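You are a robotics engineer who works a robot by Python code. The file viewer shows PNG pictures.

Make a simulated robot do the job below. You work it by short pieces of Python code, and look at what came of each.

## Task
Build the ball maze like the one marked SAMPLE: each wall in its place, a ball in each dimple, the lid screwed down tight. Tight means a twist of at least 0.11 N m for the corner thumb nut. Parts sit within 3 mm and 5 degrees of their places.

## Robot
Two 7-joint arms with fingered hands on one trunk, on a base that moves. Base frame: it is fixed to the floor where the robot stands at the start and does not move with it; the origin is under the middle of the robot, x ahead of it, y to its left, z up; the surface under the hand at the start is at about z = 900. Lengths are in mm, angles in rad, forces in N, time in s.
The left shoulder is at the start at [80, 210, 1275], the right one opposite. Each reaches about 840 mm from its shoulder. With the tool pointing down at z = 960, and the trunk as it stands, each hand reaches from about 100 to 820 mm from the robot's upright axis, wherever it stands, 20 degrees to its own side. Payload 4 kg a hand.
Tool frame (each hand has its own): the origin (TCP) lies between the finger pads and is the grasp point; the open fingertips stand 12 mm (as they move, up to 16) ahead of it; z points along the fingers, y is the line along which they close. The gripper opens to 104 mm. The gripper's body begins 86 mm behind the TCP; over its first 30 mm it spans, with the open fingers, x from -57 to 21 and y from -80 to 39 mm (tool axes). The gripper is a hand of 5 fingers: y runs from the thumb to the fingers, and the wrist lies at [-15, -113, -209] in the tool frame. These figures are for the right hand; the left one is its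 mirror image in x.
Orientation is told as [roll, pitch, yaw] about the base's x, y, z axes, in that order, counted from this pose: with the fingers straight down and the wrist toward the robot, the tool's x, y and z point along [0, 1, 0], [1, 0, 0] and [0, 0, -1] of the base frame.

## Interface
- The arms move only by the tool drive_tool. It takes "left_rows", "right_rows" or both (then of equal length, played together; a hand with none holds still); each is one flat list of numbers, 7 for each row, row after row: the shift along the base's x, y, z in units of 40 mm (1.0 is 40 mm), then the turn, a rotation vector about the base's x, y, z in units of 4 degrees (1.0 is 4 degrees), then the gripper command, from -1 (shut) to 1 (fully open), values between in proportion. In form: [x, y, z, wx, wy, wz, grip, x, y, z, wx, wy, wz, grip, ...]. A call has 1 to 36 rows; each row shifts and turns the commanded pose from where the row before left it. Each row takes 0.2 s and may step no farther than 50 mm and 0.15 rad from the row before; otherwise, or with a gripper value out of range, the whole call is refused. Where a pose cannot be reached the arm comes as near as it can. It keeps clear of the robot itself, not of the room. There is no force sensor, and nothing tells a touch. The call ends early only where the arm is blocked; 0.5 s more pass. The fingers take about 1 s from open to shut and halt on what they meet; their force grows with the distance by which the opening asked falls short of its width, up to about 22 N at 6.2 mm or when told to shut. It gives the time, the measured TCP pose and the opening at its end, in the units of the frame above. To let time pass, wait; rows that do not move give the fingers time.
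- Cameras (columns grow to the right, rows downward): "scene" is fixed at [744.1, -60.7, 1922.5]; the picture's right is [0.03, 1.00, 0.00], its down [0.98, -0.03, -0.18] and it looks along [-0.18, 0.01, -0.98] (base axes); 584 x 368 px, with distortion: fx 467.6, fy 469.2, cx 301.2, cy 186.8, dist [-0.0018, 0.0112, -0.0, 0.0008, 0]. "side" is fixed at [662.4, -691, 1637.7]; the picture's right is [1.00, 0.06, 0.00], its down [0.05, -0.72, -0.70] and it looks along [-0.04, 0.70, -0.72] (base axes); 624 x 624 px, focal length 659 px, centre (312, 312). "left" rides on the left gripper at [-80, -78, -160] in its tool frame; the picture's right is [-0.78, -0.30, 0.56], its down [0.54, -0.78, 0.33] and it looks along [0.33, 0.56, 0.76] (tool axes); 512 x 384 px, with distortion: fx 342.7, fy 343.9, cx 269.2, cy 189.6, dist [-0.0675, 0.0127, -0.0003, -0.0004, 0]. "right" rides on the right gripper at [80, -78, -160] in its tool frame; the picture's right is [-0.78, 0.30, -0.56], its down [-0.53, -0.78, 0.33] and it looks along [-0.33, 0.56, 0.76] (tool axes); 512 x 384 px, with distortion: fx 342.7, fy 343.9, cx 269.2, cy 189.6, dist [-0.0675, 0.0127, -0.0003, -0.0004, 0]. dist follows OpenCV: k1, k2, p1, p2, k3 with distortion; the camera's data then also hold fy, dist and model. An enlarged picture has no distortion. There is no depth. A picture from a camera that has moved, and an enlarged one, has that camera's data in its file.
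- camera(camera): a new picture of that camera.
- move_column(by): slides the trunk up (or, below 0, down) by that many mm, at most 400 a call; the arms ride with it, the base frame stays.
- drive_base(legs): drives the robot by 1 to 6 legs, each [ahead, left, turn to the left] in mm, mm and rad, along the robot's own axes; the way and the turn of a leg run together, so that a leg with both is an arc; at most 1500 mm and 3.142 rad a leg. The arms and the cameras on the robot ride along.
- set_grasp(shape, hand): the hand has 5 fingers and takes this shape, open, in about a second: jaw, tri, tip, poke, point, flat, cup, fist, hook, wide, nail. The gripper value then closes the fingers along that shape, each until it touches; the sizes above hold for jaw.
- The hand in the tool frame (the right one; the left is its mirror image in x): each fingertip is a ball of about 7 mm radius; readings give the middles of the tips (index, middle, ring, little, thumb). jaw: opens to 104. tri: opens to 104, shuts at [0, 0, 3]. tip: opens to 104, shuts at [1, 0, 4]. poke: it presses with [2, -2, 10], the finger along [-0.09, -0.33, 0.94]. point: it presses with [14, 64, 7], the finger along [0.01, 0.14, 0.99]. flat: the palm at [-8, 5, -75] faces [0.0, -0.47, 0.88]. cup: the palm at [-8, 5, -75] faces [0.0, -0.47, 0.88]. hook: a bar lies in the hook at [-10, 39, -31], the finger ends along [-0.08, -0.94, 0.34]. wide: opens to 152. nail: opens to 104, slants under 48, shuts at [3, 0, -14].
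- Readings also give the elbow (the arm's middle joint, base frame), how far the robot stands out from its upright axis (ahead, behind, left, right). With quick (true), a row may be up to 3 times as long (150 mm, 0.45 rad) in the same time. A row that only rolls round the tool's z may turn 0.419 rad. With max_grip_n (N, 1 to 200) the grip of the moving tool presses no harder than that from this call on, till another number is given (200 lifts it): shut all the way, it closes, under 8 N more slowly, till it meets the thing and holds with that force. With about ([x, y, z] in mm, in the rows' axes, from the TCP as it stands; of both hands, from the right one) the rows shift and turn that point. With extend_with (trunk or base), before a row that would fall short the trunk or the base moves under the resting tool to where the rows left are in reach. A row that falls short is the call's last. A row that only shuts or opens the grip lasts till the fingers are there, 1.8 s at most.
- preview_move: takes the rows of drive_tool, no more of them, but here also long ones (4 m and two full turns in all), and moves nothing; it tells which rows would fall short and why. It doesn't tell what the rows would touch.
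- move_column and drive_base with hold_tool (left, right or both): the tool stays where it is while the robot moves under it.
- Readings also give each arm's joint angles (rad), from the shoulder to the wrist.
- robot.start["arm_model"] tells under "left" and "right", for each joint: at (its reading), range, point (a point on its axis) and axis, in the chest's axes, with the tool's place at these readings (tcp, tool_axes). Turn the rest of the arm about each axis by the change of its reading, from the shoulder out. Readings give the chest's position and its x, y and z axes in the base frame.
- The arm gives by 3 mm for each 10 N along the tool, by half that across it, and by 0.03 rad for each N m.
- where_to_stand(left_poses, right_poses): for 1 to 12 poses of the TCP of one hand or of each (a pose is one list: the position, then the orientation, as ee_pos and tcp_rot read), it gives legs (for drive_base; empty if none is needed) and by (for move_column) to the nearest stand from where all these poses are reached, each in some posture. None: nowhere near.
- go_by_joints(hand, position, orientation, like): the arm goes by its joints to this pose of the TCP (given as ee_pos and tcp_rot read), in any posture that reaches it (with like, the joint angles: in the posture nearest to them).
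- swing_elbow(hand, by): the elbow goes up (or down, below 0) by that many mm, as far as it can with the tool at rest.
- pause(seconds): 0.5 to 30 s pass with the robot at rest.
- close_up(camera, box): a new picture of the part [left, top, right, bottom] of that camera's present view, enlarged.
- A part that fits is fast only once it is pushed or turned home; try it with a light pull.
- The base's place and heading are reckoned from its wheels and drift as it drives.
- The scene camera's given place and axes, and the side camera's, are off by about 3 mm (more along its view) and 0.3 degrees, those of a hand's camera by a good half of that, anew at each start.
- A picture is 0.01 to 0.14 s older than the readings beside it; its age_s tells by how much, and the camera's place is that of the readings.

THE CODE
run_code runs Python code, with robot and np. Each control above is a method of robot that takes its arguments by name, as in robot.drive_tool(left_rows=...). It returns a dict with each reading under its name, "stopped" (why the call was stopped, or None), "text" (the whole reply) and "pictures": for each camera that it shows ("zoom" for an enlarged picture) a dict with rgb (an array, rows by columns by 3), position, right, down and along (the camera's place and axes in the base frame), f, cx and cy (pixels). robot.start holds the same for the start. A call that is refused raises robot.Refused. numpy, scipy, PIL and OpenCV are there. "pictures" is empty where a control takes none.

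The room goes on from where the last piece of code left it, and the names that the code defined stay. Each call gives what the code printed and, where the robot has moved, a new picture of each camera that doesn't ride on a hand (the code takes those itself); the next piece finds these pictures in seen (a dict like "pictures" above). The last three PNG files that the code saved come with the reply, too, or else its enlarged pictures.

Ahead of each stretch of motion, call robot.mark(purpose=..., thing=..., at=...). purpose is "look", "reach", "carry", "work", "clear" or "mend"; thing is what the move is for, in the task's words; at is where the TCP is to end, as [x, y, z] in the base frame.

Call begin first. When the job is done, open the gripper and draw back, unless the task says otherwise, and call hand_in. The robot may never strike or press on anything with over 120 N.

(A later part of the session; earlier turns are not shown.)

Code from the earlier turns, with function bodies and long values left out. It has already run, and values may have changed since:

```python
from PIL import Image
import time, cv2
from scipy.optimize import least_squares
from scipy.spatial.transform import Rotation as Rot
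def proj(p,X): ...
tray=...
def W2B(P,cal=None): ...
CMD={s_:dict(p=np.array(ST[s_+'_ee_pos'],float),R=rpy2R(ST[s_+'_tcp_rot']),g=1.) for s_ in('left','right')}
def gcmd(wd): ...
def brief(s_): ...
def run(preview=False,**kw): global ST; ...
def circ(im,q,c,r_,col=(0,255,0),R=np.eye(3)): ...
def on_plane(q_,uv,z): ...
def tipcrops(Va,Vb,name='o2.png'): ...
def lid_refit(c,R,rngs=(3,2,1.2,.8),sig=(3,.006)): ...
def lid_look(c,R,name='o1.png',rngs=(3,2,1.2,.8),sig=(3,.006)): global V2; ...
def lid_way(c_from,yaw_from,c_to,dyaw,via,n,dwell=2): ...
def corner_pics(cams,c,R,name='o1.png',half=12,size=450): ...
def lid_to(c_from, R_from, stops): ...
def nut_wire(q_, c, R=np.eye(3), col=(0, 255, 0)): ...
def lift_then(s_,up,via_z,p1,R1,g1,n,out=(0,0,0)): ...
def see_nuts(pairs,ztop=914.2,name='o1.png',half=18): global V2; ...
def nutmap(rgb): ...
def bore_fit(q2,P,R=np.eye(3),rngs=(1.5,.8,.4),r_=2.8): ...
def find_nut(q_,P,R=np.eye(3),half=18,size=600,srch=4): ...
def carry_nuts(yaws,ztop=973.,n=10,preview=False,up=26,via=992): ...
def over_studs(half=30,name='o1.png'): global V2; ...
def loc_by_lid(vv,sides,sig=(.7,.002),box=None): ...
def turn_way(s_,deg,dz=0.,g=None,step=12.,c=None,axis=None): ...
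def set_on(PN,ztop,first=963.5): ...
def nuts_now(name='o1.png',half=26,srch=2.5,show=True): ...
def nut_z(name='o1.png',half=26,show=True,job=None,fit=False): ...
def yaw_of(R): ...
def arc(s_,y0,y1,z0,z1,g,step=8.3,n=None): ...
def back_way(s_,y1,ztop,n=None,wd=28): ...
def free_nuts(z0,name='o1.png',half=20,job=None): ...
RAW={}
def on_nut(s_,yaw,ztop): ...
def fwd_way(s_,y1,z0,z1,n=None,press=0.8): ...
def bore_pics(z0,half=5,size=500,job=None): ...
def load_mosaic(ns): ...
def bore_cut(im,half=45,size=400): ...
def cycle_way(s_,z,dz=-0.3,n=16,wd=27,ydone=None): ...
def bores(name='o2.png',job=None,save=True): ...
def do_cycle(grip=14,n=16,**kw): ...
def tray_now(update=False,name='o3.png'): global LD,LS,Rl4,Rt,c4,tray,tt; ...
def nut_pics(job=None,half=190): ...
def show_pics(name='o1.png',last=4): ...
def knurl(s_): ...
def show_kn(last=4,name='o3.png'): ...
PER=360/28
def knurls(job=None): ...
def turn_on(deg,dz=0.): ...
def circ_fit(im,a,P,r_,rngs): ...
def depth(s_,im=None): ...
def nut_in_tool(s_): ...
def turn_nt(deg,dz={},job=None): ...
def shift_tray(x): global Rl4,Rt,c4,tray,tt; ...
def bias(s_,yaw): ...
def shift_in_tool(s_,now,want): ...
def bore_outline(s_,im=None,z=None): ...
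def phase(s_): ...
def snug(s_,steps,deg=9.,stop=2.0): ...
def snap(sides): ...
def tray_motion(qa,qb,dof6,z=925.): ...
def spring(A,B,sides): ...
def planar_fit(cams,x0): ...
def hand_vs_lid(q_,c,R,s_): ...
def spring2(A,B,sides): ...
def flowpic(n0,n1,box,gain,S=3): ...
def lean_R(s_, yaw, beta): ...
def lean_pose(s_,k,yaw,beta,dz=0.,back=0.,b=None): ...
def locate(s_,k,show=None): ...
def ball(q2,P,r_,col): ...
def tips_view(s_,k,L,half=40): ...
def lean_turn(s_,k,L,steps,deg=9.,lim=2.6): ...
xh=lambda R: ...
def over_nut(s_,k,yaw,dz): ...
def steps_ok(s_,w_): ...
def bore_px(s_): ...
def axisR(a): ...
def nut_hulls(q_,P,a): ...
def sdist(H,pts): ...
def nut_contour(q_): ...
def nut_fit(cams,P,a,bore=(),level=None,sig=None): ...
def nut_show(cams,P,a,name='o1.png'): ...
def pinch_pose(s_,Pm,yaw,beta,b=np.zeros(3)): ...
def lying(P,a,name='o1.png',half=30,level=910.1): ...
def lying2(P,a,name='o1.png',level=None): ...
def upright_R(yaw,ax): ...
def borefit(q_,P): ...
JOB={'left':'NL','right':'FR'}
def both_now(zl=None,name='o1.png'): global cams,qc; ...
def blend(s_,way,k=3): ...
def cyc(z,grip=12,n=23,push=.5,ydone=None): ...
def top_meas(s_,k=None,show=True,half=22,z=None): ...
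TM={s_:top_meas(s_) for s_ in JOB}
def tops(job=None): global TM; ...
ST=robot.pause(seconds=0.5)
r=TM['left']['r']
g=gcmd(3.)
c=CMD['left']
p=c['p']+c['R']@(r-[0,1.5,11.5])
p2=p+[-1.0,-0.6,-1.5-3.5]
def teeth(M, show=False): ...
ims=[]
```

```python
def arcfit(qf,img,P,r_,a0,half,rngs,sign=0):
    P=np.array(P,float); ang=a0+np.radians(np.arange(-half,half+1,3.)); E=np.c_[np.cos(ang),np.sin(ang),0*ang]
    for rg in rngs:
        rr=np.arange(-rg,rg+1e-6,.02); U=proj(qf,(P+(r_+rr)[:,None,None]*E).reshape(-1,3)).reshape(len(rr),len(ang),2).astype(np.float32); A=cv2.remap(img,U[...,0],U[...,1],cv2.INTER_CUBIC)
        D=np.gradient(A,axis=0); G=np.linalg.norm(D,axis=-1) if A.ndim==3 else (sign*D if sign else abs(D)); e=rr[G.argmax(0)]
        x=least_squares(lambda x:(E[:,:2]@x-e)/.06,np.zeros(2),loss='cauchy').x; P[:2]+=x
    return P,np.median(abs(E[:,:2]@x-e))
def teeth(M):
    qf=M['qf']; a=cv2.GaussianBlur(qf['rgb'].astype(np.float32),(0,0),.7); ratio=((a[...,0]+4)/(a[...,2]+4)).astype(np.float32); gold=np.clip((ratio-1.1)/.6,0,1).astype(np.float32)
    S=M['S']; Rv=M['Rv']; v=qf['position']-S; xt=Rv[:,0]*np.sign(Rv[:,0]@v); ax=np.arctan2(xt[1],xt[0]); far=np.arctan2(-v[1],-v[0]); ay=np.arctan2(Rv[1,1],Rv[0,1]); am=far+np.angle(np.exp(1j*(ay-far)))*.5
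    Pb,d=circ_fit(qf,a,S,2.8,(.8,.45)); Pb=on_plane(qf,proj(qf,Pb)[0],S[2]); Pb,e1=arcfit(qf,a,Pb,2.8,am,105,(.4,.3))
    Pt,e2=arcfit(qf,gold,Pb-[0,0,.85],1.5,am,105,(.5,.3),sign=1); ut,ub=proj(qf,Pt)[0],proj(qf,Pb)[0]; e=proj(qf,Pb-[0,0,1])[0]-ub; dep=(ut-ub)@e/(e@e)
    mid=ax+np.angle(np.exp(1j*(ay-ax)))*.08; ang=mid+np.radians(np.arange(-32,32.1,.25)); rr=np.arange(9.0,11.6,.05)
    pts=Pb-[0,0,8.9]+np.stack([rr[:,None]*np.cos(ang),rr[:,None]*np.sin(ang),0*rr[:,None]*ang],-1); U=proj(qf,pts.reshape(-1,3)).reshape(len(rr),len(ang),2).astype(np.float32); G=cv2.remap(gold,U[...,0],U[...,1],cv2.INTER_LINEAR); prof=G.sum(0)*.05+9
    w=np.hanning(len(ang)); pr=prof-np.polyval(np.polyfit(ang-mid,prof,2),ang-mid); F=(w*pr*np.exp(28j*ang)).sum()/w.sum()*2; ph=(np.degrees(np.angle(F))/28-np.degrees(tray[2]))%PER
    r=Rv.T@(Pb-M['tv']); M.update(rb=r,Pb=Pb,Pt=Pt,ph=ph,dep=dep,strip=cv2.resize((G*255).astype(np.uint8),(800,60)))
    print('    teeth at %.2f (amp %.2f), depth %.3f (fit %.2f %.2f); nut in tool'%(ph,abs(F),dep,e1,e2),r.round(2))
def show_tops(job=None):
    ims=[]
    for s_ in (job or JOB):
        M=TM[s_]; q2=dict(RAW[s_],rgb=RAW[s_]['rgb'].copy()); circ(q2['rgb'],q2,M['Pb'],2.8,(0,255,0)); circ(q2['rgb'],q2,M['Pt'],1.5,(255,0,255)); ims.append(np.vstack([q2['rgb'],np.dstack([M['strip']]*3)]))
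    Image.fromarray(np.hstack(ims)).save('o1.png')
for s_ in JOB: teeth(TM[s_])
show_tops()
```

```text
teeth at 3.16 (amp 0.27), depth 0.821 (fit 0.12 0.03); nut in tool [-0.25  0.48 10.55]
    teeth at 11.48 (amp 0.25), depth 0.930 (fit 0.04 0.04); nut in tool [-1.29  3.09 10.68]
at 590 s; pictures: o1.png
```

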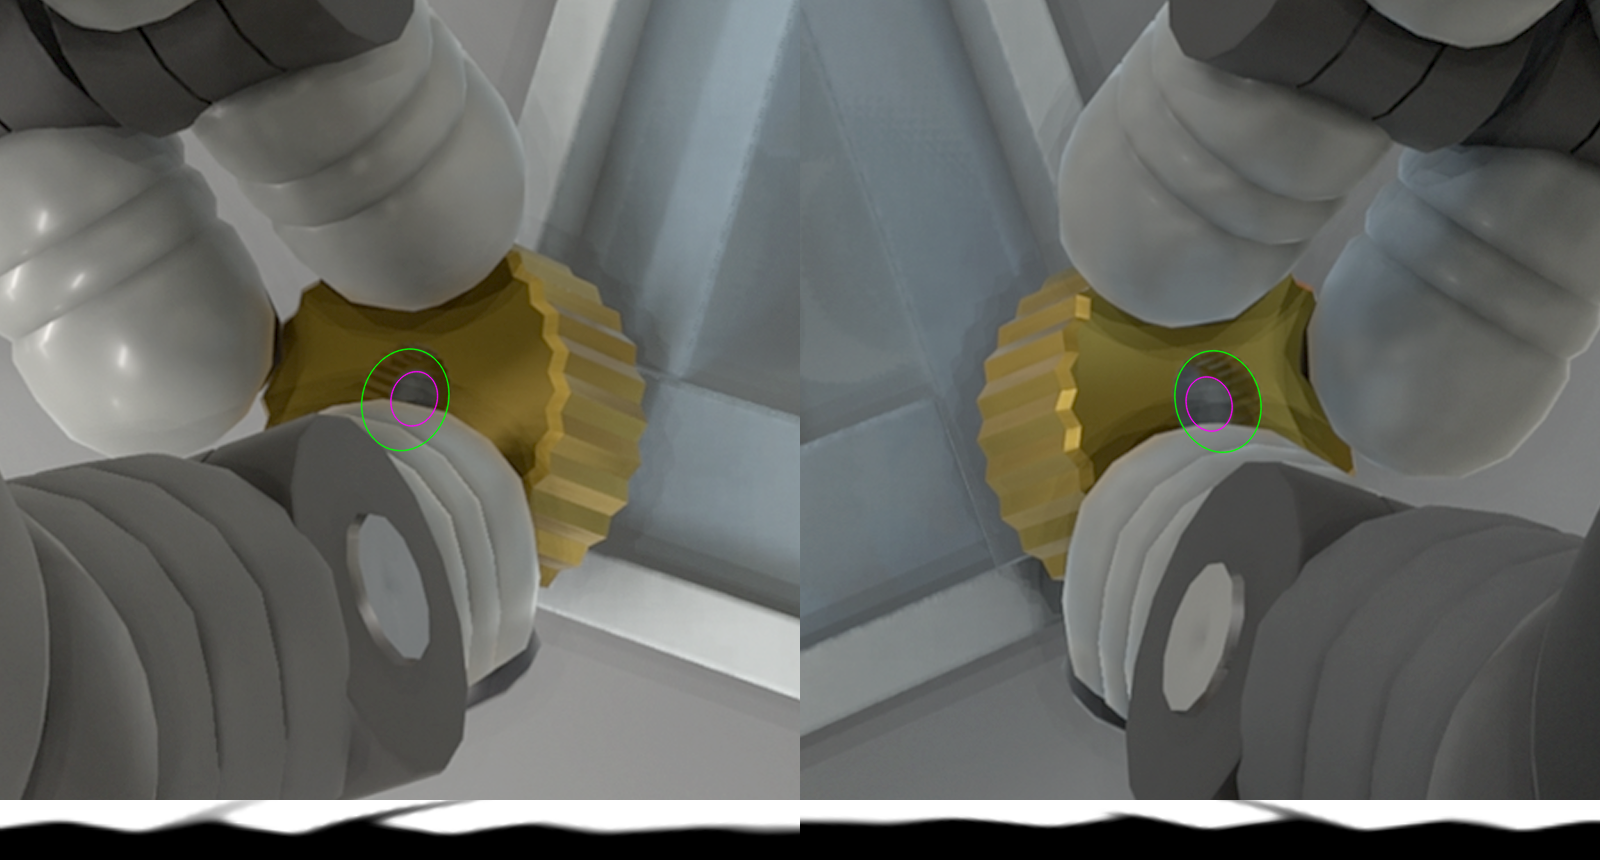

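```python
def teeth(M):
    qf=M['qf']; a=cv2.GaussianBlur(qf['rgb'].astype(np.float32),(0,0),.7); ratio=((a[...,0]+4)/(a[...,2]+4)).astype(np.float32); gold=np.clip((ratio-1.1)/.5,0,1).astype(np.float32)
    S=M['S']; Rv=M['Rv']; v=qf['position']-S; xt=Rv[:,0]*np.sign(Rv[:,0]@v); ax=np.arctan2(xt[1],xt[0]); far=np.arctan2(-v[1],-v[0]); ay=np.arctan2(Rv[1,1],Rv[0,1]); am=far+np.angle(np.exp(1j*(ay-far)))*.5; a0=far+np.pi
    Pb,d=circ_fit(qf,a,S,2.8,(.8,.45)); Pb=on_plane(qf,proj(qf,Pb)[0],S[2]); Pb,e1=arcfit(qf,a,Pb,2.8,am,105,(.4,.3))
    Pt,e2=arcfit(qf,gold,Pb-[0,0,.85],1.5,am,105,(.5,.3),sign=1); ut,ub=proj(qf,Pt)[0],proj(qf,Pb)[0]; e=proj(qf,Pb-[0,0,1])[0]-ub; dep=(ut-ub)@e/(e@e)
    mid=ax+np.angle(np.exp(1j*(a0-ax)))*.55; ang=mid+np.radians(np.arange(-33,33.1,.25)); rr=np.arange(9.0,11.6,.05)
    pts=Pb-[0,0,8.9]+np.stack([rr[:,None]*np.cos(ang),rr[:,None]*np.sin(ang),0*rr[:,None]*ang],-1); U=proj(qf,pts.reshape(-1,3)).reshape(len(rr),len(ang),2).astype(np.float32); G=cv2.remap(gold,U[...,0],U[...,1],cv2.INTER_LINEAR)
    G=np.maximum.accumulate(G[::-1],0)[::-1]; prof=G.sum(0)*.05+9
    w=np.hanning(len(ang)); pr=prof-np.polyval(np.polyfit(ang-mid,prof,2),ang-mid); F=(w*pr*np.exp(28j*ang)).sum()/w.sum()*2; ph=(np.degrees(np.angle(F))/28-np.degrees(tray[2]))%PER
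    r=Rv.T@(Pb-M['tv']); M.update(rb=r,Pb=Pb,Pt=Pt,ph=ph,dep=dep,strip=cv2.resize((G*255).astype(np.uint8),(800,60)))
    print('    teeth at %.2f (amp %.2f), depth %.3f (fit %.2f %.2f); nut in tool'%(ph,abs(F),dep,e1,e2),r.round(2))
for s_ in JOB: teeth(TM[s_])
FREE={'left':4.5,'right':2.3}; TURNED={'NL':24.,'FR':-11.}
def force(s_): return (W2B(TM[s_]['tv'])[2]-CMD[s_]['p'][2]-FREE[s_])/.3
def twist(deg,dz,gain=.6,aim=(0,1.7),lat=(.25,.15),show=True):
    ways={}; n=max(2,int(np.ceil(max(abs(x) for x in deg.values())/5.)))
    for s_ in JOB:
        c=CMD[s_]; M=TM[s_]; r=M['rb']; cor=gain*(c['R']@np.r_[r[:2]-aim,0]); d=dz.get(s_,0.); sh=cor+[-lat[0]*d,-lat[1]*d,-d]; A=c['p']+c['R']@[aim[0],aim[1],0]; w=[]
        if abs(d)>.5: w.append((c['p']+sh*[.6,.6,1],c['R'],c['g'],2))
        for i in range(1,n+1):
            Rd=Rot.from_rotvec([0,0,-np.radians(deg.get(s_,0.))*i/n]).as_matrix(); f=(.6+.4*i/n) if abs(d)>.5 else i/n; w.append((A+Rd@(c['p']-A)+sh*[f,f,1],Rd@c['R'],c['g'],1))
        ways[s_]=w
    m=max(sum(x[3] for x in w) for w in ways.values())
    for s_,w in ways.items():
        k=m-sum(x[3] for x in w)
        if k: w.insert(0,(CMD[s_]['p'],CMD[s_]['R'],CMD[s_]['g'],k))
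    robot.mark(purpose='work',thing='thumb nuts',at=w[-1][0].round(1).tolist()); run(**ways)
    for s_ in JOB:
        old=TM[s_]; TM[s_]=M=top_meas(s_); teeth(M); dy=(yaw_of(old['Rv'])-yaw_of(M['Rv'])+180)%360-180; dn=(old['ph']-M['ph']+1.3)%PER-1.3; TURNED[JOB[s_]]+=dn
        print('    => hand turned %.1f, nut %.1f (mod 12.9), past seat %.1f, press %.0f N, tips'%(dy,dn,TURNED[JOB[s_]],force(s_)),M['T'].tolist())
    if show: show_tops()
print({s_:force(s_) for s_ in JOB})
twist({'left':10,'right':10},{'left':4.,'right':1.5})
```

```text
teeth at 3.97 (amp 0.18), depth 0.824 (fit 0.12 0.04); nut in tool [-0.25  0.48 10.55]
    teeth at 10.65 (amp 0.18), depth 0.967 (fit 0.04 0.04); nut in tool [-1.29  3.09 10.68]
{'left': np.float64(14.65809523568017), 'right': np.float64(22.878282602048937)}
left t 591.5 pos [ 612.  -204.7  957.3] rot [-0.4  -0.69 41.54] err [ 3.32  2.35 10.76] [ 0.11 -0.81 -0.47] w 3.9 tips [-9.5, 8.5, 3.9] [-1.1, -7.4, 1.1] elbow [249.3, -171.0, 1061.4] q [-1.4   0.82  0.96  1.4  -1.25 -1.55  1.04] chest [149.3, -172.1, 1274.4]  
right t 591.5 pos [ 762.2 -361.7  959. ] rot [-0.17 -0.63 42.23] err [ 0.51  0.09 10.35] [ 0.24 -0.62  0.22] w 4.6 tips [8.2, 8.5, 3.3] [-0.2, -10.0, 3.8] elbow [403.3, -500.5, 1066.0] q [ 0.53  0.85 -0.7   1.19  0.89 -1.31 -0.58] chest [149.3, -172.1, 1274.4]  
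left d [1.59 1.46 0.05] [-0.02  0.13 -0.03] {'F': 10, 'N': 35, 'L': 34} of 83
  left NL: nut top in tool [-0.41 -0.74  8.3 ] tips about the nut: r [13.  12.5  6.7] h [4.4 6.7 7.2] | true-cmd [ 5.4  3.4 10.7] yaw 41.5
    teeth at 10.38 (amp 0.18), depth 2.062 (fit 0.12 0.06); nut in tool [-1.38 -0.8   8.3 ]
    => hand turned 9.7, nut 6.5 (mod 12.9), past seat 30.5, press 21 N, tips [[-9.5, 8.5, 3.9], [9.3, 7.2, 1.6], [-1.1, -7.4, 1.1]]
right d [-0.3   0.29 -0.22] [-0.02 -0.03 -0.18] {'F': 42, 'R': 29} of 73
  right FR: nut top in tool [0.06 1.76 9.82] tips about the nut: r [10.6 11.4 11.8] h [6.5 5.7 6. ] | true-cmd [1.1 0.5 9.8] yaw 42.0
    teeth at 0.78 (amp 0.00), depth 2.171 (fit 0.13 0.07); nut in tool [0.46 1.04 9.81]
    => hand turned 9.6, nut 9.9 (mod 12.9), past seat -1.1, press 25 N, tips [[8.2, 8.5, 3.3], [-8.2, 9.6, 4.1], [-0.2, -10.0, 3.8]]
at 591 s; pictures: scene, side, o1.png
```

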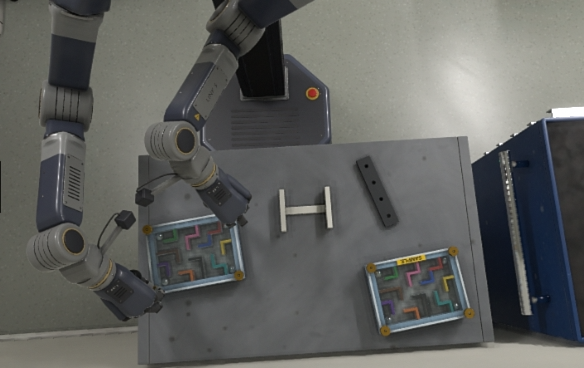

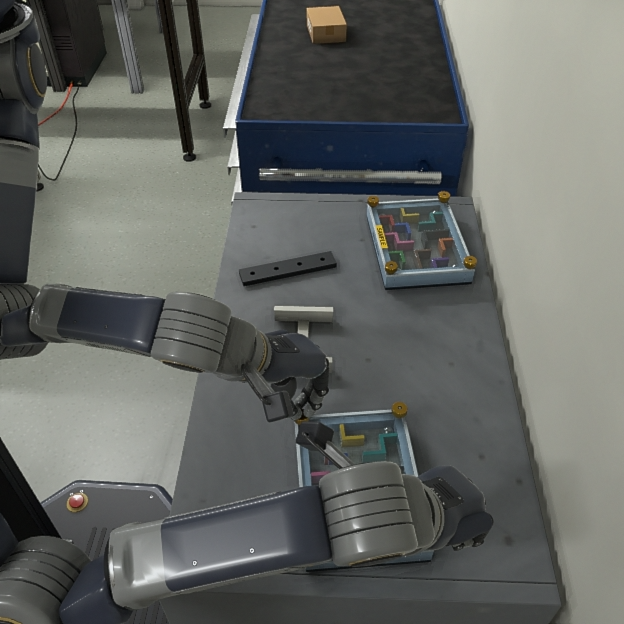

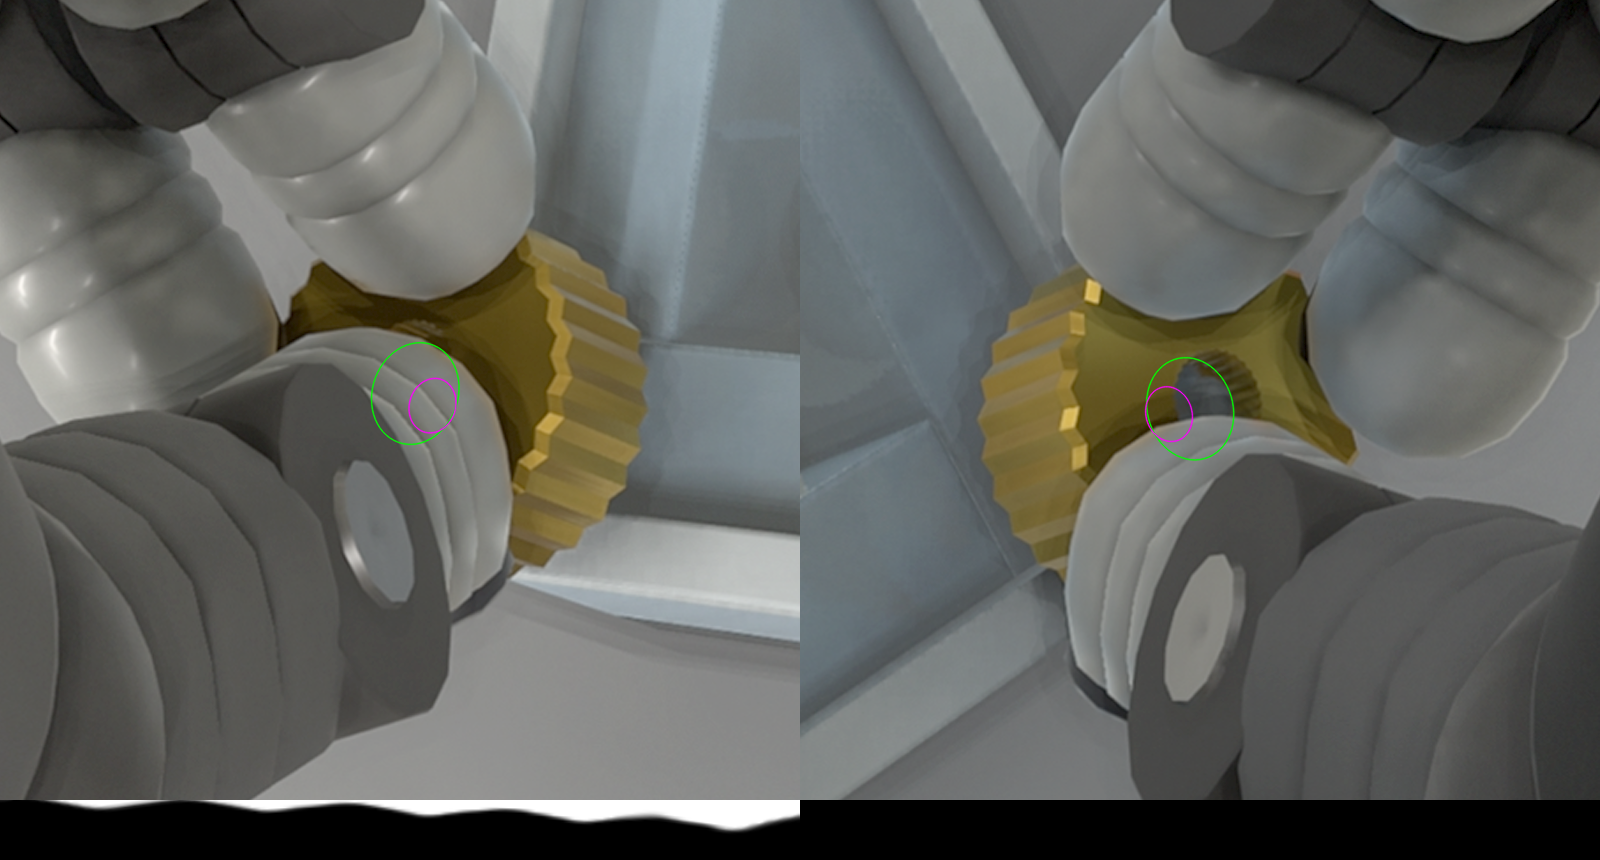

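```python
def teeth(M,R0=10.03):
    qf=M['qf']; a=cv2.GaussianBlur(qf['rgb'].astype(np.float32),(0,0),.7); ratio=((a[...,0]+4)/(a[...,2]+4)).astype(np.float32); gold=np.clip((ratio-1.1)/.5,0,1).astype(np.float32)
    S=M['S']; Rv=M['Rv']; v=qf['position']-S; xt=Rv[:,0]*np.sign(Rv[:,0]@v); ax=np.arctan2(xt[1],xt[0]); a0=np.arctan2(v[1],v[0])
    mid=ax+np.angle(np.exp(1j*(a0-ax)))*.7; ang=mid+np.radians(np.arange(-45,45.1,.25)); rr=np.arange(7.,13.5,.05); Pb=S.copy()
    for it in range(4):
        pts=Pb-[0,0,8.9]+np.stack([rr[:,None]*np.cos(ang),rr[:,None]*np.sin(ang),0*rr[:,None]*ang],-1); U=proj(qf,pts.reshape(-1,3)).reshape(len(rr),len(ang),2).astype(np.float32); G=cv2.remap(gold,U[...,0],U[...,1],cv2.INTER_LINEAR)
        G=np.maximum.accumulate(G[::-1],0)[::-1]; prof=G.sum(0)*.05+7; A=np.c_[np.cos(ang),np.sin(ang),np.cos(28*ang),np.sin(28*ang)]
        x=least_squares(lambda x:(A@x-(prof-R0))/.1,np.zeros(4),loss='cauchy').x if it else np.linalg.lstsq(A,prof-R0,rcond=None)[0]; Pb[:2]+=x[:2]
    ph=(np.degrees(np.arctan2(x[3],x[2]))/28-np.degrees(tray[2]))%PER; r=Rv.T@(Pb-M['tv']); M.update(rb=r,Pb=Pb,Pt=Pb-[0,0,.85],ph=ph,strip=cv2.resize((G*255).astype(np.uint8),(800,90)))
    print('    teeth at %.2f (amp %.2f, rms %.2f); nut in tool'%(ph,np.hypot(*x[2:]),(A@x-(prof-R0)).std()),r.round(2))
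for s_ in JOB: teeth(TM[s_])
show_tops()
```

```text
teeth at 3.99 (amp 0.18, rms 0.12); nut in tool [-1.37  0.41  8.31]
    teeth at 6.68 (amp 0.17, rms 0.12); nut in tool [-0.97  2.31  9.83]
at 591 s; pictures: o1.png
```

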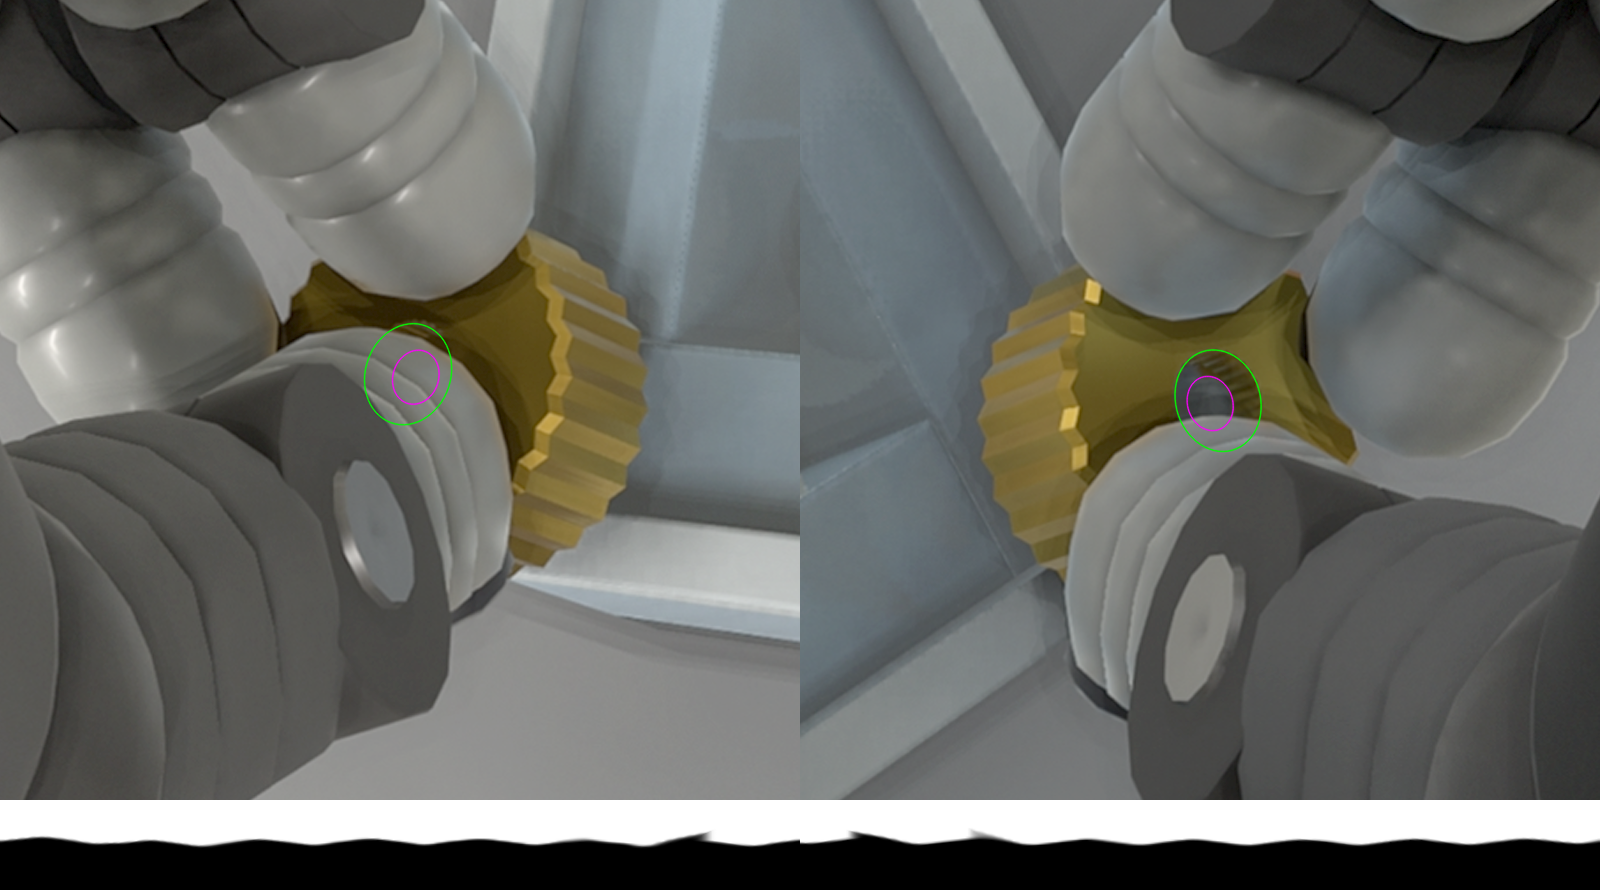

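```python
TURNED={'NL':24.,'FR':-7.}
twist({'left':11,'right':11},{},gain=.5)
```

```text
left t 592.8 pos [ 611.9 -204.2  957.1] rot [-0.29 -0.57 30.71] err [ 3.44  3.52 10.56] [-0.01 -0.66 -0.3 ] w 4.5 tips [-9.5, 8.5, 3.9] [-1.1, -7.4, 1.1] elbow [241.3, -159.3, 1047.4] q [-1.42  0.76  0.96  1.49 -1.14 -1.48  0.85] chest [149.2, -172.1, 1275.1]  
right t 592.8 pos [ 761.1 -361.   958.8] rot [-0.06 -0.86 31.11] err [-0.95  0.68 10.15] [ 0.34 -0.79  0.1 ] w 3.9 tips [8.2, 8.5, 3.3] [-0.2, -10.0, 3.8] elbow [397.1, -495.2, 1055.2] q [ 0.53  0.8  -0.71  1.28  0.74 -1.27 -0.35] chest [149.2, -172.1, 1275.1]  
left d [-0.01 -0.07  1.72] [ 0.01 -0.02 -0.3 ] {'F': 11, 'N': 28, 'L': 33} of 74
  left NL: nut top in tool [-0.76  1.73 10.19] tips about the nut: r [11.1 11.5  9.1] h [6.3 8.6 9.1] | true-cmd [ 3.5  3.1 12.5] yaw 30.4
    teeth at 6.29 (amp 0.21, rms 0.10); nut in tool [-0.88  1.27 10.19]
    => hand turned 11.1, nut 10.6 (mod 12.9), past seat 34.6, press 27 N, tips [[-9.5, 8.5, 3.9], [9.3, 7.2, 1.6], [-1.1, -7.4, 1.1]]
right d [0.99 0.49 0.43] [ 0.01 -0.05 -0.19] {'F': 46, 'R': 24} of 72
  right FR: nut top in tool [-0.65  0.93 10.46] tips about the nut: r [11.6 10.4 10.9] h [7.2 6.4 6.7] | true-cmd [ 0.8  1.7 10.5] yaw 30.9
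    teeth at 8.45 (amp 0.16, rms 0.13); nut in tool [-1.62  1.59 10.48]
    => hand turned 11.1, nut 11.1 (mod 12.9), past seat 4.1, press 27 N, tips [[8.2, 8.5, 3.3], [-8.6, 7.7, 4.1], [-0.2, -10.0, 3.8]]
at 593 s; pictures: scene, side, o1.png
```

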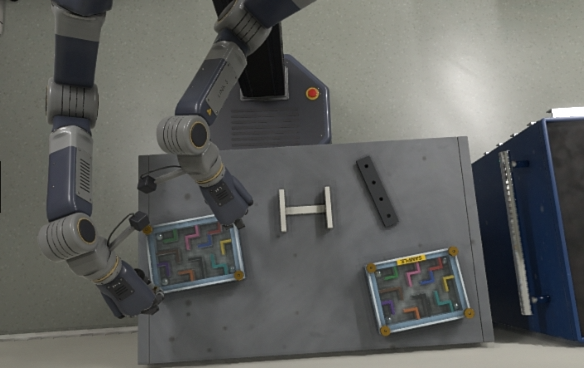

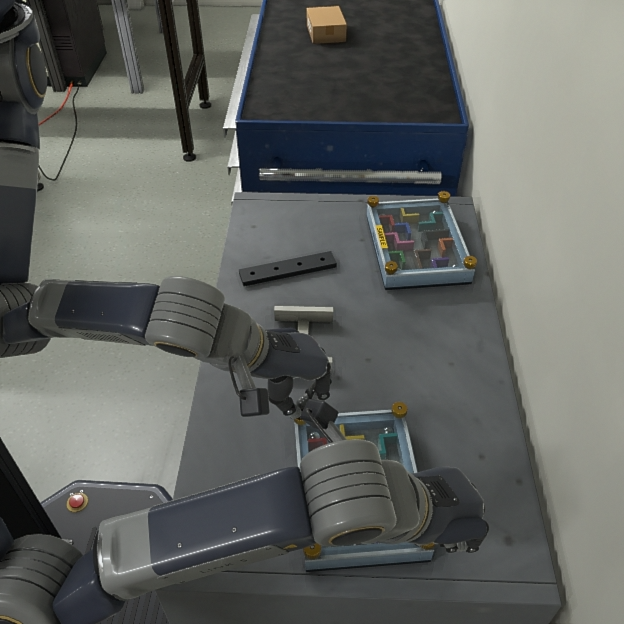

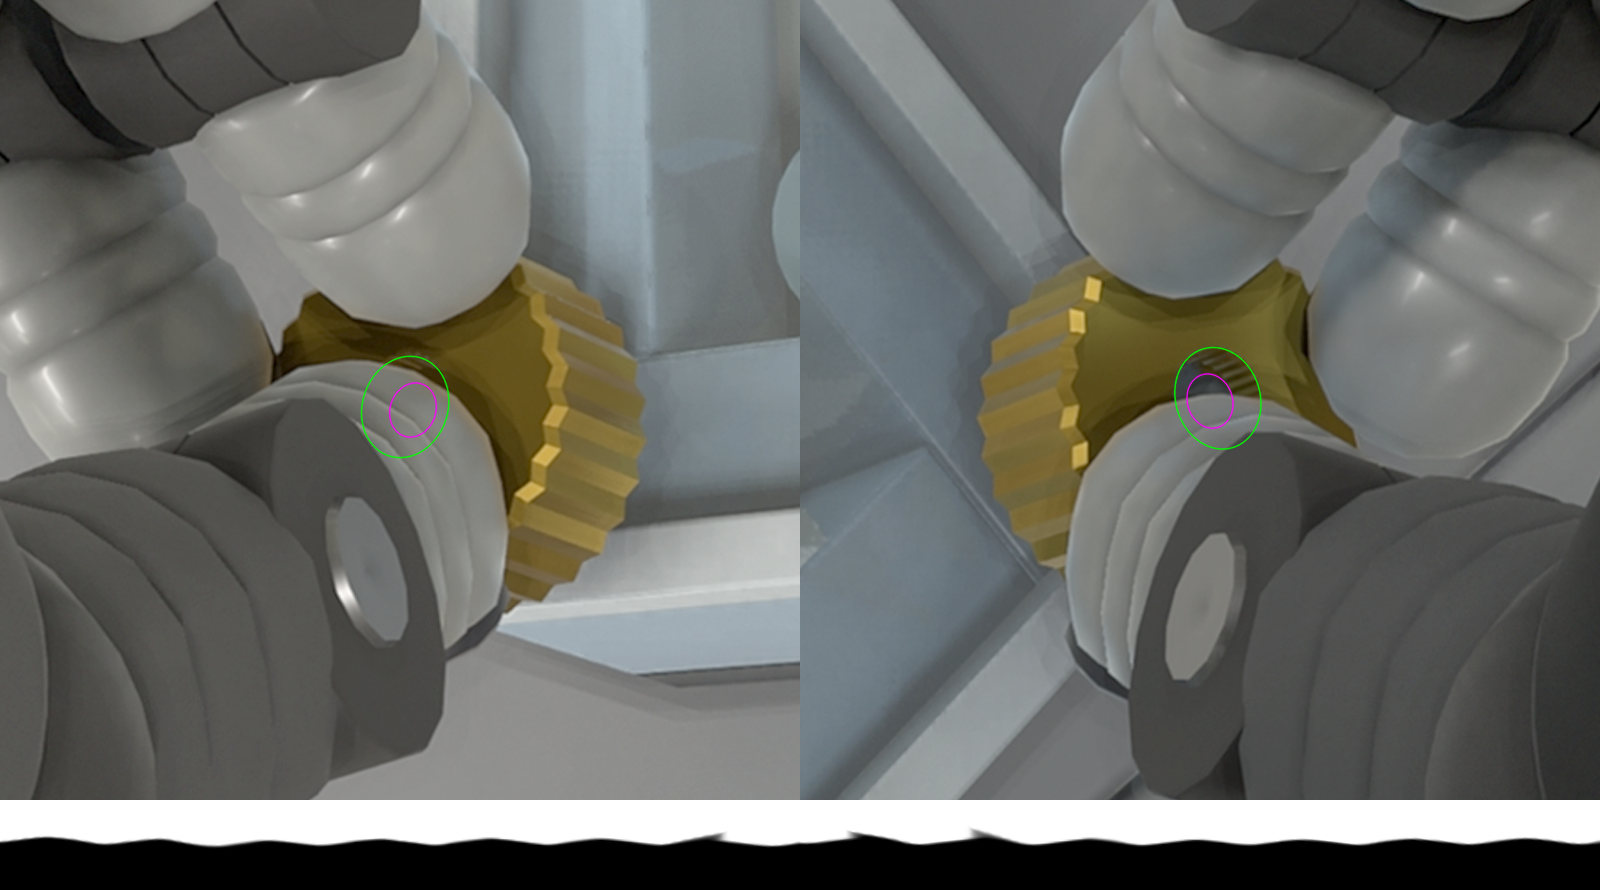

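```python
twist({'left':7,'right':7},{},gain=.5,aim=(0,1.5),show=False)
if all(np.hypot(TM[s_]['rb'][0],TM[s_]['rb'][1]-1.5)<2.2 for s_ in JOB): twist({'left':7,'right':7},{},gain=.5,aim=(0,1.5))
else: show_tops()
```

```text
left t 593.8 pos [ 611.7 -204.2  957. ] rot [-0.11 -0.63 24.06] err [ 3.19  3.8  10.46] [ 0.09 -0.64  0.06] w 5.3 tips [-9.5, 8.5, 3.9] [-0.7, -6.4, 2.1] elbow [240.5, -156.2, 1042.1] q [-1.43  0.72  0.96  1.54 -1.06 -1.45  0.72] chest [149.0, -171.8, 1275.1]  
right t 593.8 pos [ 761.5 -361.   958.4] rot [-0.17 -0.57 24.18] err [-0.92  1.19  9.76] [ 0.02 -0.61  0.17] w 4.1 tips [8.2, 8.5, 3.3] [-0.2, -10.0, 3.8] elbow [394.6, -492.4, 1052.0] q [ 0.52  0.77 -0.71  1.32  0.63 -1.27 -0.2 ] chest [149.0, -171.8, 1275.1]  
left d [-0.61 -0.15  2.18] [ 0.03 -0.06 -0.34] {'F': 13, 'N': 34, 'L': 30} of 79
  left NL: nut top in tool [-0.61  2.54 10.65] tips about the nut: r [10.7 10.9  8.9] h [6.7 9.  8.5] | true-cmd [ 2.7  3.1 13. ] yaw 23.7
    teeth at 0.45 (amp 0.20, rms 0.10); nut in tool [-0.77  1.93 10.64]
    => hand turned 6.8, nut 5.8 (mod 12.9), past seat 40.4, press 28 N, tips [[-9.5, 8.5, 3.9], [9.3, 7.2, 1.6], [-0.7, -6.4, 2.1]]
right d [1.12 0.79 0.35] [ 0.04 -0.04 -0.31] {'F': 47, 'R': 21} of 73
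  right FR: nut top in tool [-0.35  0.89 10.18] tips about the nut: r [11.4 10.7 10.9] h [6.9 6.1 6.4] | true-cmd [ 0.6  2.1 10.2] yaw 23.9
    teeth at 3.52 (amp 0.16, rms 0.13); nut in tool [-1.31  1.61 10.19]
    => hand turned 7.1, nut 4.9 (mod 12.9), past seat 9.0, press 26 N, tips [[8.2, 8.5, 3.3], [-8.6, 7.7, 4.1], [-0.2, -10.0, 3.8]]
left t 594.6 pos [ 611.3 -204.3  957.8] rot [ 0.   -0.92 16.79] err [ 2.5   3.79 11.26] [ 0.2  -0.88 -0.22] w 4.6 tips [-9.5, 8.5, 3.9] [-0.7, -6.4, 2.1] elbow [237.0, -144.5, 1037.9] q [-1.44  0.69  0.98  1.6  -0.98 -1.41  0.59] chest [148.4, -171.9, 1276.1]  
right t 594.6 pos [ 761.4 -360.8  958.5] rot [ 0.   -0.52 17.3 ] err [-1.27  1.79  9.86] [ 0.09 -0.5   0.3 ] w 4.6 tips [8.2, 8.5, 3.3] [-0.2, -10.0, 3.8] elbow [388.9, -484.9, 1047.9] q [ 0.5   0.75 -0.71  1.35  0.53 -1.27 -0.05] chest [148.4, -171.9, 1276.1]  
left d [-0.88 -0.04  1.7 ] [ 0.03 -0.05 -0.23] {'F': 15, 'N': 37, 'L': 27} of 81
  left NL: nut top in tool [-0.56  2.83 10.52] tips about the nut: r [10.6 10.8  9.2] h [6.6 8.9 8.4] | true-cmd [ 2.1  3.4 12.8] yaw 16.6
    teeth at 8.22 (amp 0.20, rms 0.11); nut in tool [-0.84  1.97 10.51]
    => hand turned 7.1, nut 5.1 (mod 12.9), past seat 45.5, press 28 N, tips [[-9.5, 8.5, 3.9], [9.3, 7.2, 1.6], [-0.7, -6.4, 2.1]]
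right d [1.14 0.31 0.41] [ 0.05 -0.03 -0.19] {'F': 52, 'R': 20} of 76
  right FR: nut top in tool [-0.35  0.84  9.93] tips about the nut: r [11.5 12.3 10.8] h [6.6 6.5 6.1] | true-cmd [0.5 2.7 9.9] yaw 17.2
    teeth at 11.44 (amp 0.16, rms 0.13); nut in tool [-1.32  1.58  9.93]
    => hand turned 6.7, nut 4.9 (mod 12.9), past seat 14.0, press 25 N, tips [[8.2, 8.5, 3.3], [-9.4, 9.2, 3.4], [-0.2, -10.0, 3.8]]
at 595 s; pictures: scene, side, o1.png
```

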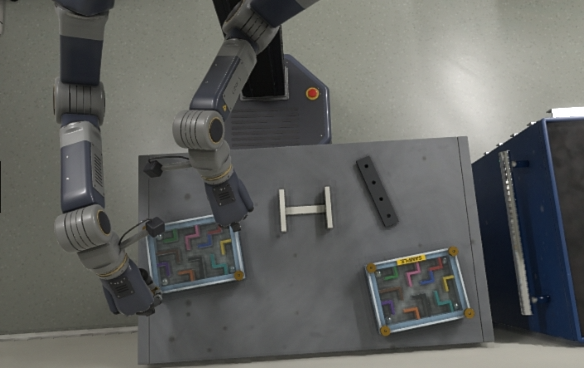

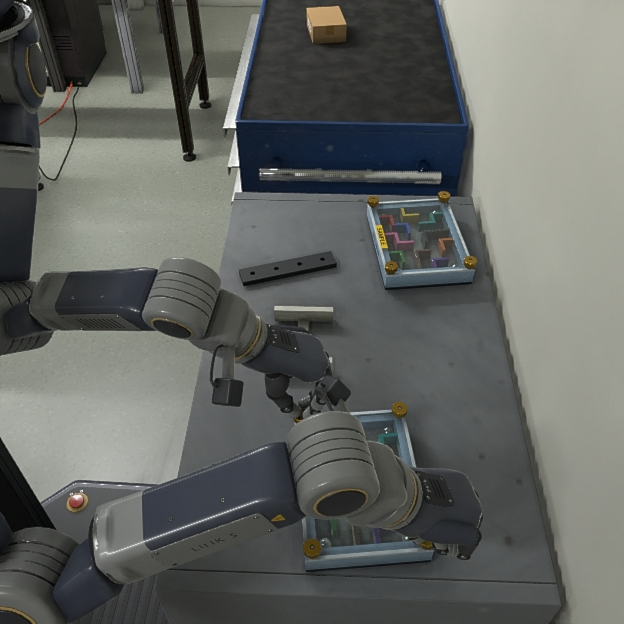

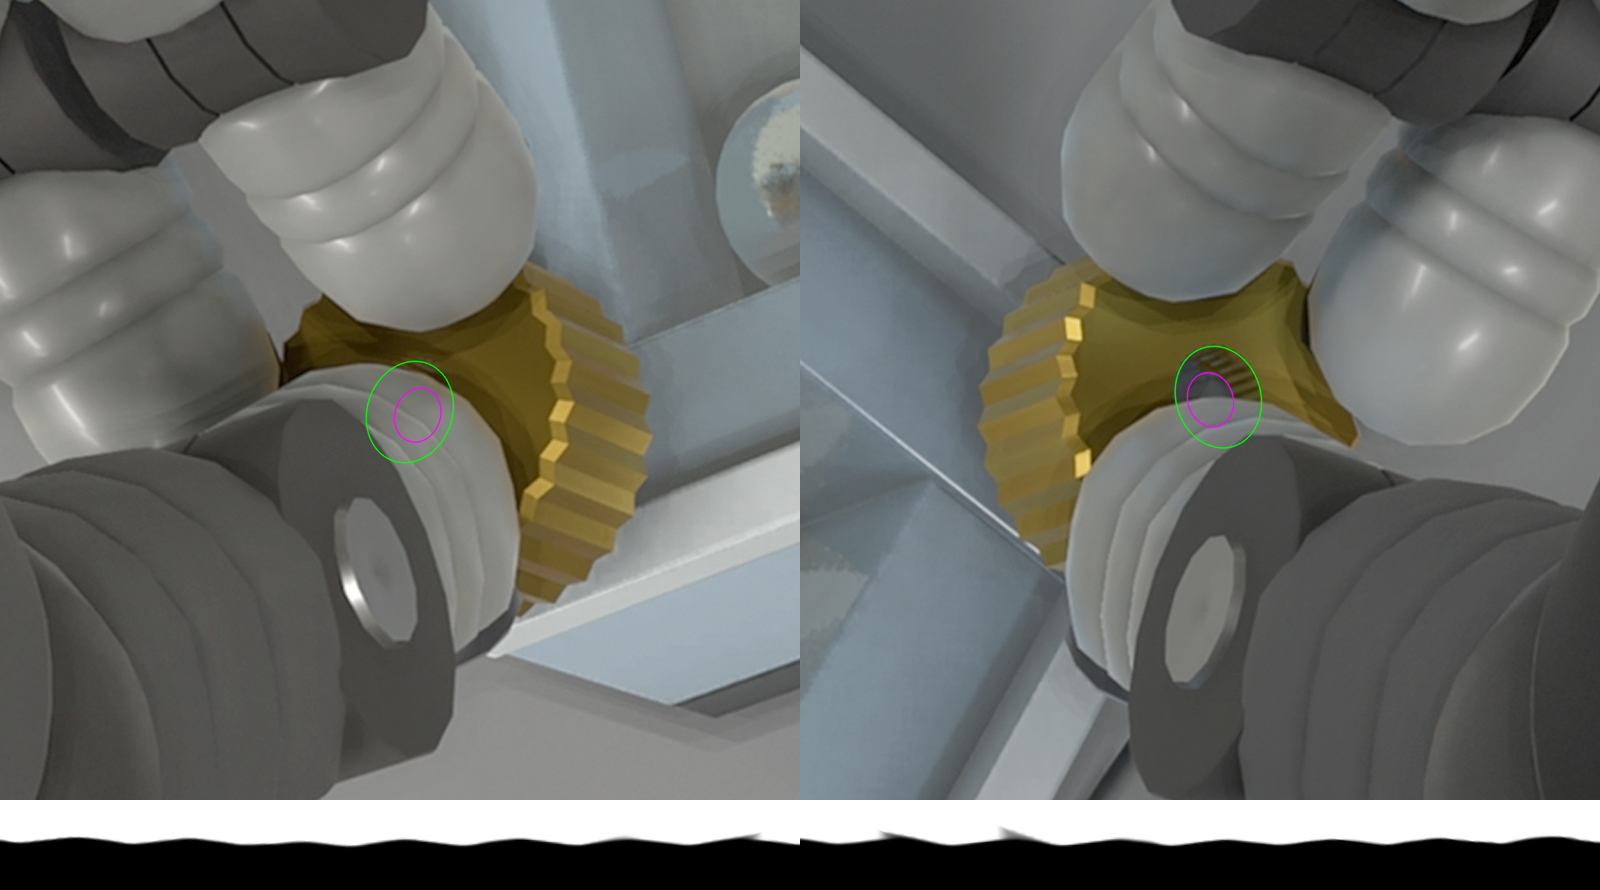

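```python
def ok(): return all(np.hypot(TM[s_]['rb'][0],TM[s_]['rb'][1]-1.5)<2.4 and TM[s_]['rb'][2]>7.5 for s_ in JOB)
for i in range(3):
    t0=dict(TURNED); twist({'left':9.5,'right':9.5},{},gain=.5,aim=(0,1.5),show=False)
    if not ok() or min(TURNED[k]-t0[k] for k in t0)<1.5: break
show_tops()
```

```text
left t 595.5 pos [ 611.4 -204.6  956.8] rot [-0.06 -0.69  7.45] err [ 2.31  3.58 10.26] [-0.03 -0.69 -0.06] w 5.2 tips [-8.4, 8.8, 4.2] [-0.9, -7.4, 2.0] elbow [236.1, -132.0, 1032.2] q [-1.43  0.65  0.98  1.65 -0.84 -1.38  0.4 ] chest [148.7, -171.6, 1275.4]  
right t 595.5 pos [ 763.6 -359.8  958.8] rot [ 0.11 -0.74  7.73] err [ 0.75  3.17 10.16] [ 0.15 -0.72  0.23] w 3.7 tips [8.2, 8.5, 3.3] [-0.2, -10.0, 3.8] elbow [389.6, -476.3, 1039.1] q [ 0.47  0.73 -0.71  1.39  0.39 -1.29  0.15] chest [148.7, -171.6, 1275.4]  
left d [-0.78  0.37  2.56] [ 0.04 -0.07 -0.34] {'F': 21, 'N': 41, 'L': 19} of 84
  left NL: nut top in tool [ 0.2   2.79 11.01] tips about the nut: r [10.5 10.1 10.2] h [6.8 9.4 9. ] | true-cmd [ 2.   3.2 13.3] yaw 7.1
    teeth at 11.77 (amp 0.21, rms 0.10); nut in tool [-0.18  1.8  11.  ]
    => hand turned 9.5, nut 9.3 (mod 12.9), past seat 54.8, press 29 N, tips [[-8.4, 8.8, 4.2], [9.3, 7.2, 1.6], [-0.9, -7.4, 2.0]]
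right d [-0.11  0.11 -0.1 ] [ 0.06  0.   -0.19] {'F': 47, 'R': 17} of 66
  right FR: nut top in tool [-0.29  0.25  9.61] tips about the nut: r [11.8 12.8 10.3] h [6.3 6.2 5.8] | true-cmd [0.9 3.2 9.6] yaw 7.5
    teeth at 1.38 (amp 0.17, rms 0.12); nut in tool [-1.26  1.05  9.62]
    => hand turned 9.6, nut 10.1 (mod 12.9), past seat 24.0, press 24 N, tips [[8.2, 8.5, 3.3], [-9.4, 9.2, 3.4], [-0.2, -10.0, 3.8]]
left t 596.4 pos [ 611.2 -205.9  958.1] rot [ 0.11 -0.92 -2.35] err [ 1.96  2.1  11.56] [ 0.02 -0.91 -0.36] w 3.5 tips [-7.9, 8.4, 4.1] [-0.9, -7.4, 2.0] elbow [237.3, -125.9, 1025.7] q [-1.41  0.61  0.98  1.7  -0.7  -1.36  0.22] chest [148.6, -171.9, 1275.4]  
right t 596.4 pos [ 764.  -360.1  958.9] rot [ 0.4  -0.69 -1.78] err [ 1.3   3.28 10.26] [ 0.32 -0.69  0.22] w 3.7 tips [8.2, 8.5, 3.3] [-0.2, -10.0, 3.8] elbow [394.0, -472.1, 1039.1] q [ 0.42  0.72 -0.7   1.4   0.26 -1.33  0.34] chest [148.6, -171.9, 1275.4]  
left d [-2.02 -0.21  1.63] [ 0.03 -0.12 -0.28] {'F': 25, 'N': 50, 'L': 7} of 84
  left NL: nut top in tool [ 1.84  3.3  10.71] tips about the nut: r [11.   7.7 11. ] h [6.6 9.2 8.7] | true-cmd [ 1.1  1.9 13. ] yaw -2.6
    teeth at 11.60 (amp 0.18, rms 0.10); nut in tool [ 1.22  2.21 10.69]
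    => hand turned 9.7, nut 0.2 (mod 12.9), past seat 55.0, press 28 N, tips [[-7.9, 8.4, 4.1], [9.1, 5.9, 1.5], [-0.9, -7.4, 2.0]]
right d [-0.2  -0.24  0.02] [ 0.03 -0.02 -0.14] {'F': 42, 'R': 17} of 60
  right FR: nut top in tool [-0.38  0.15 10.38] tips about the nut: r [12.  12.8 10.2] h [7.1 7.  6.6] | true-cmd [ 1.2  3.7 10.4] yaw -1.9
    teeth at 6.84 (amp 0.18, rms 0.11); nut in tool [-1.21  0.97 10.38]
    => hand turned 9.4, nut 7.4 (mod 12.9), past seat 31.4, press 27 N, tips [[8.2, 8.5, 3.3], [-9.4, 9.2, 3.4], [-0.2, -10.0, 3.8]]
at 596 s; pictures: scene, side, o1.png
```

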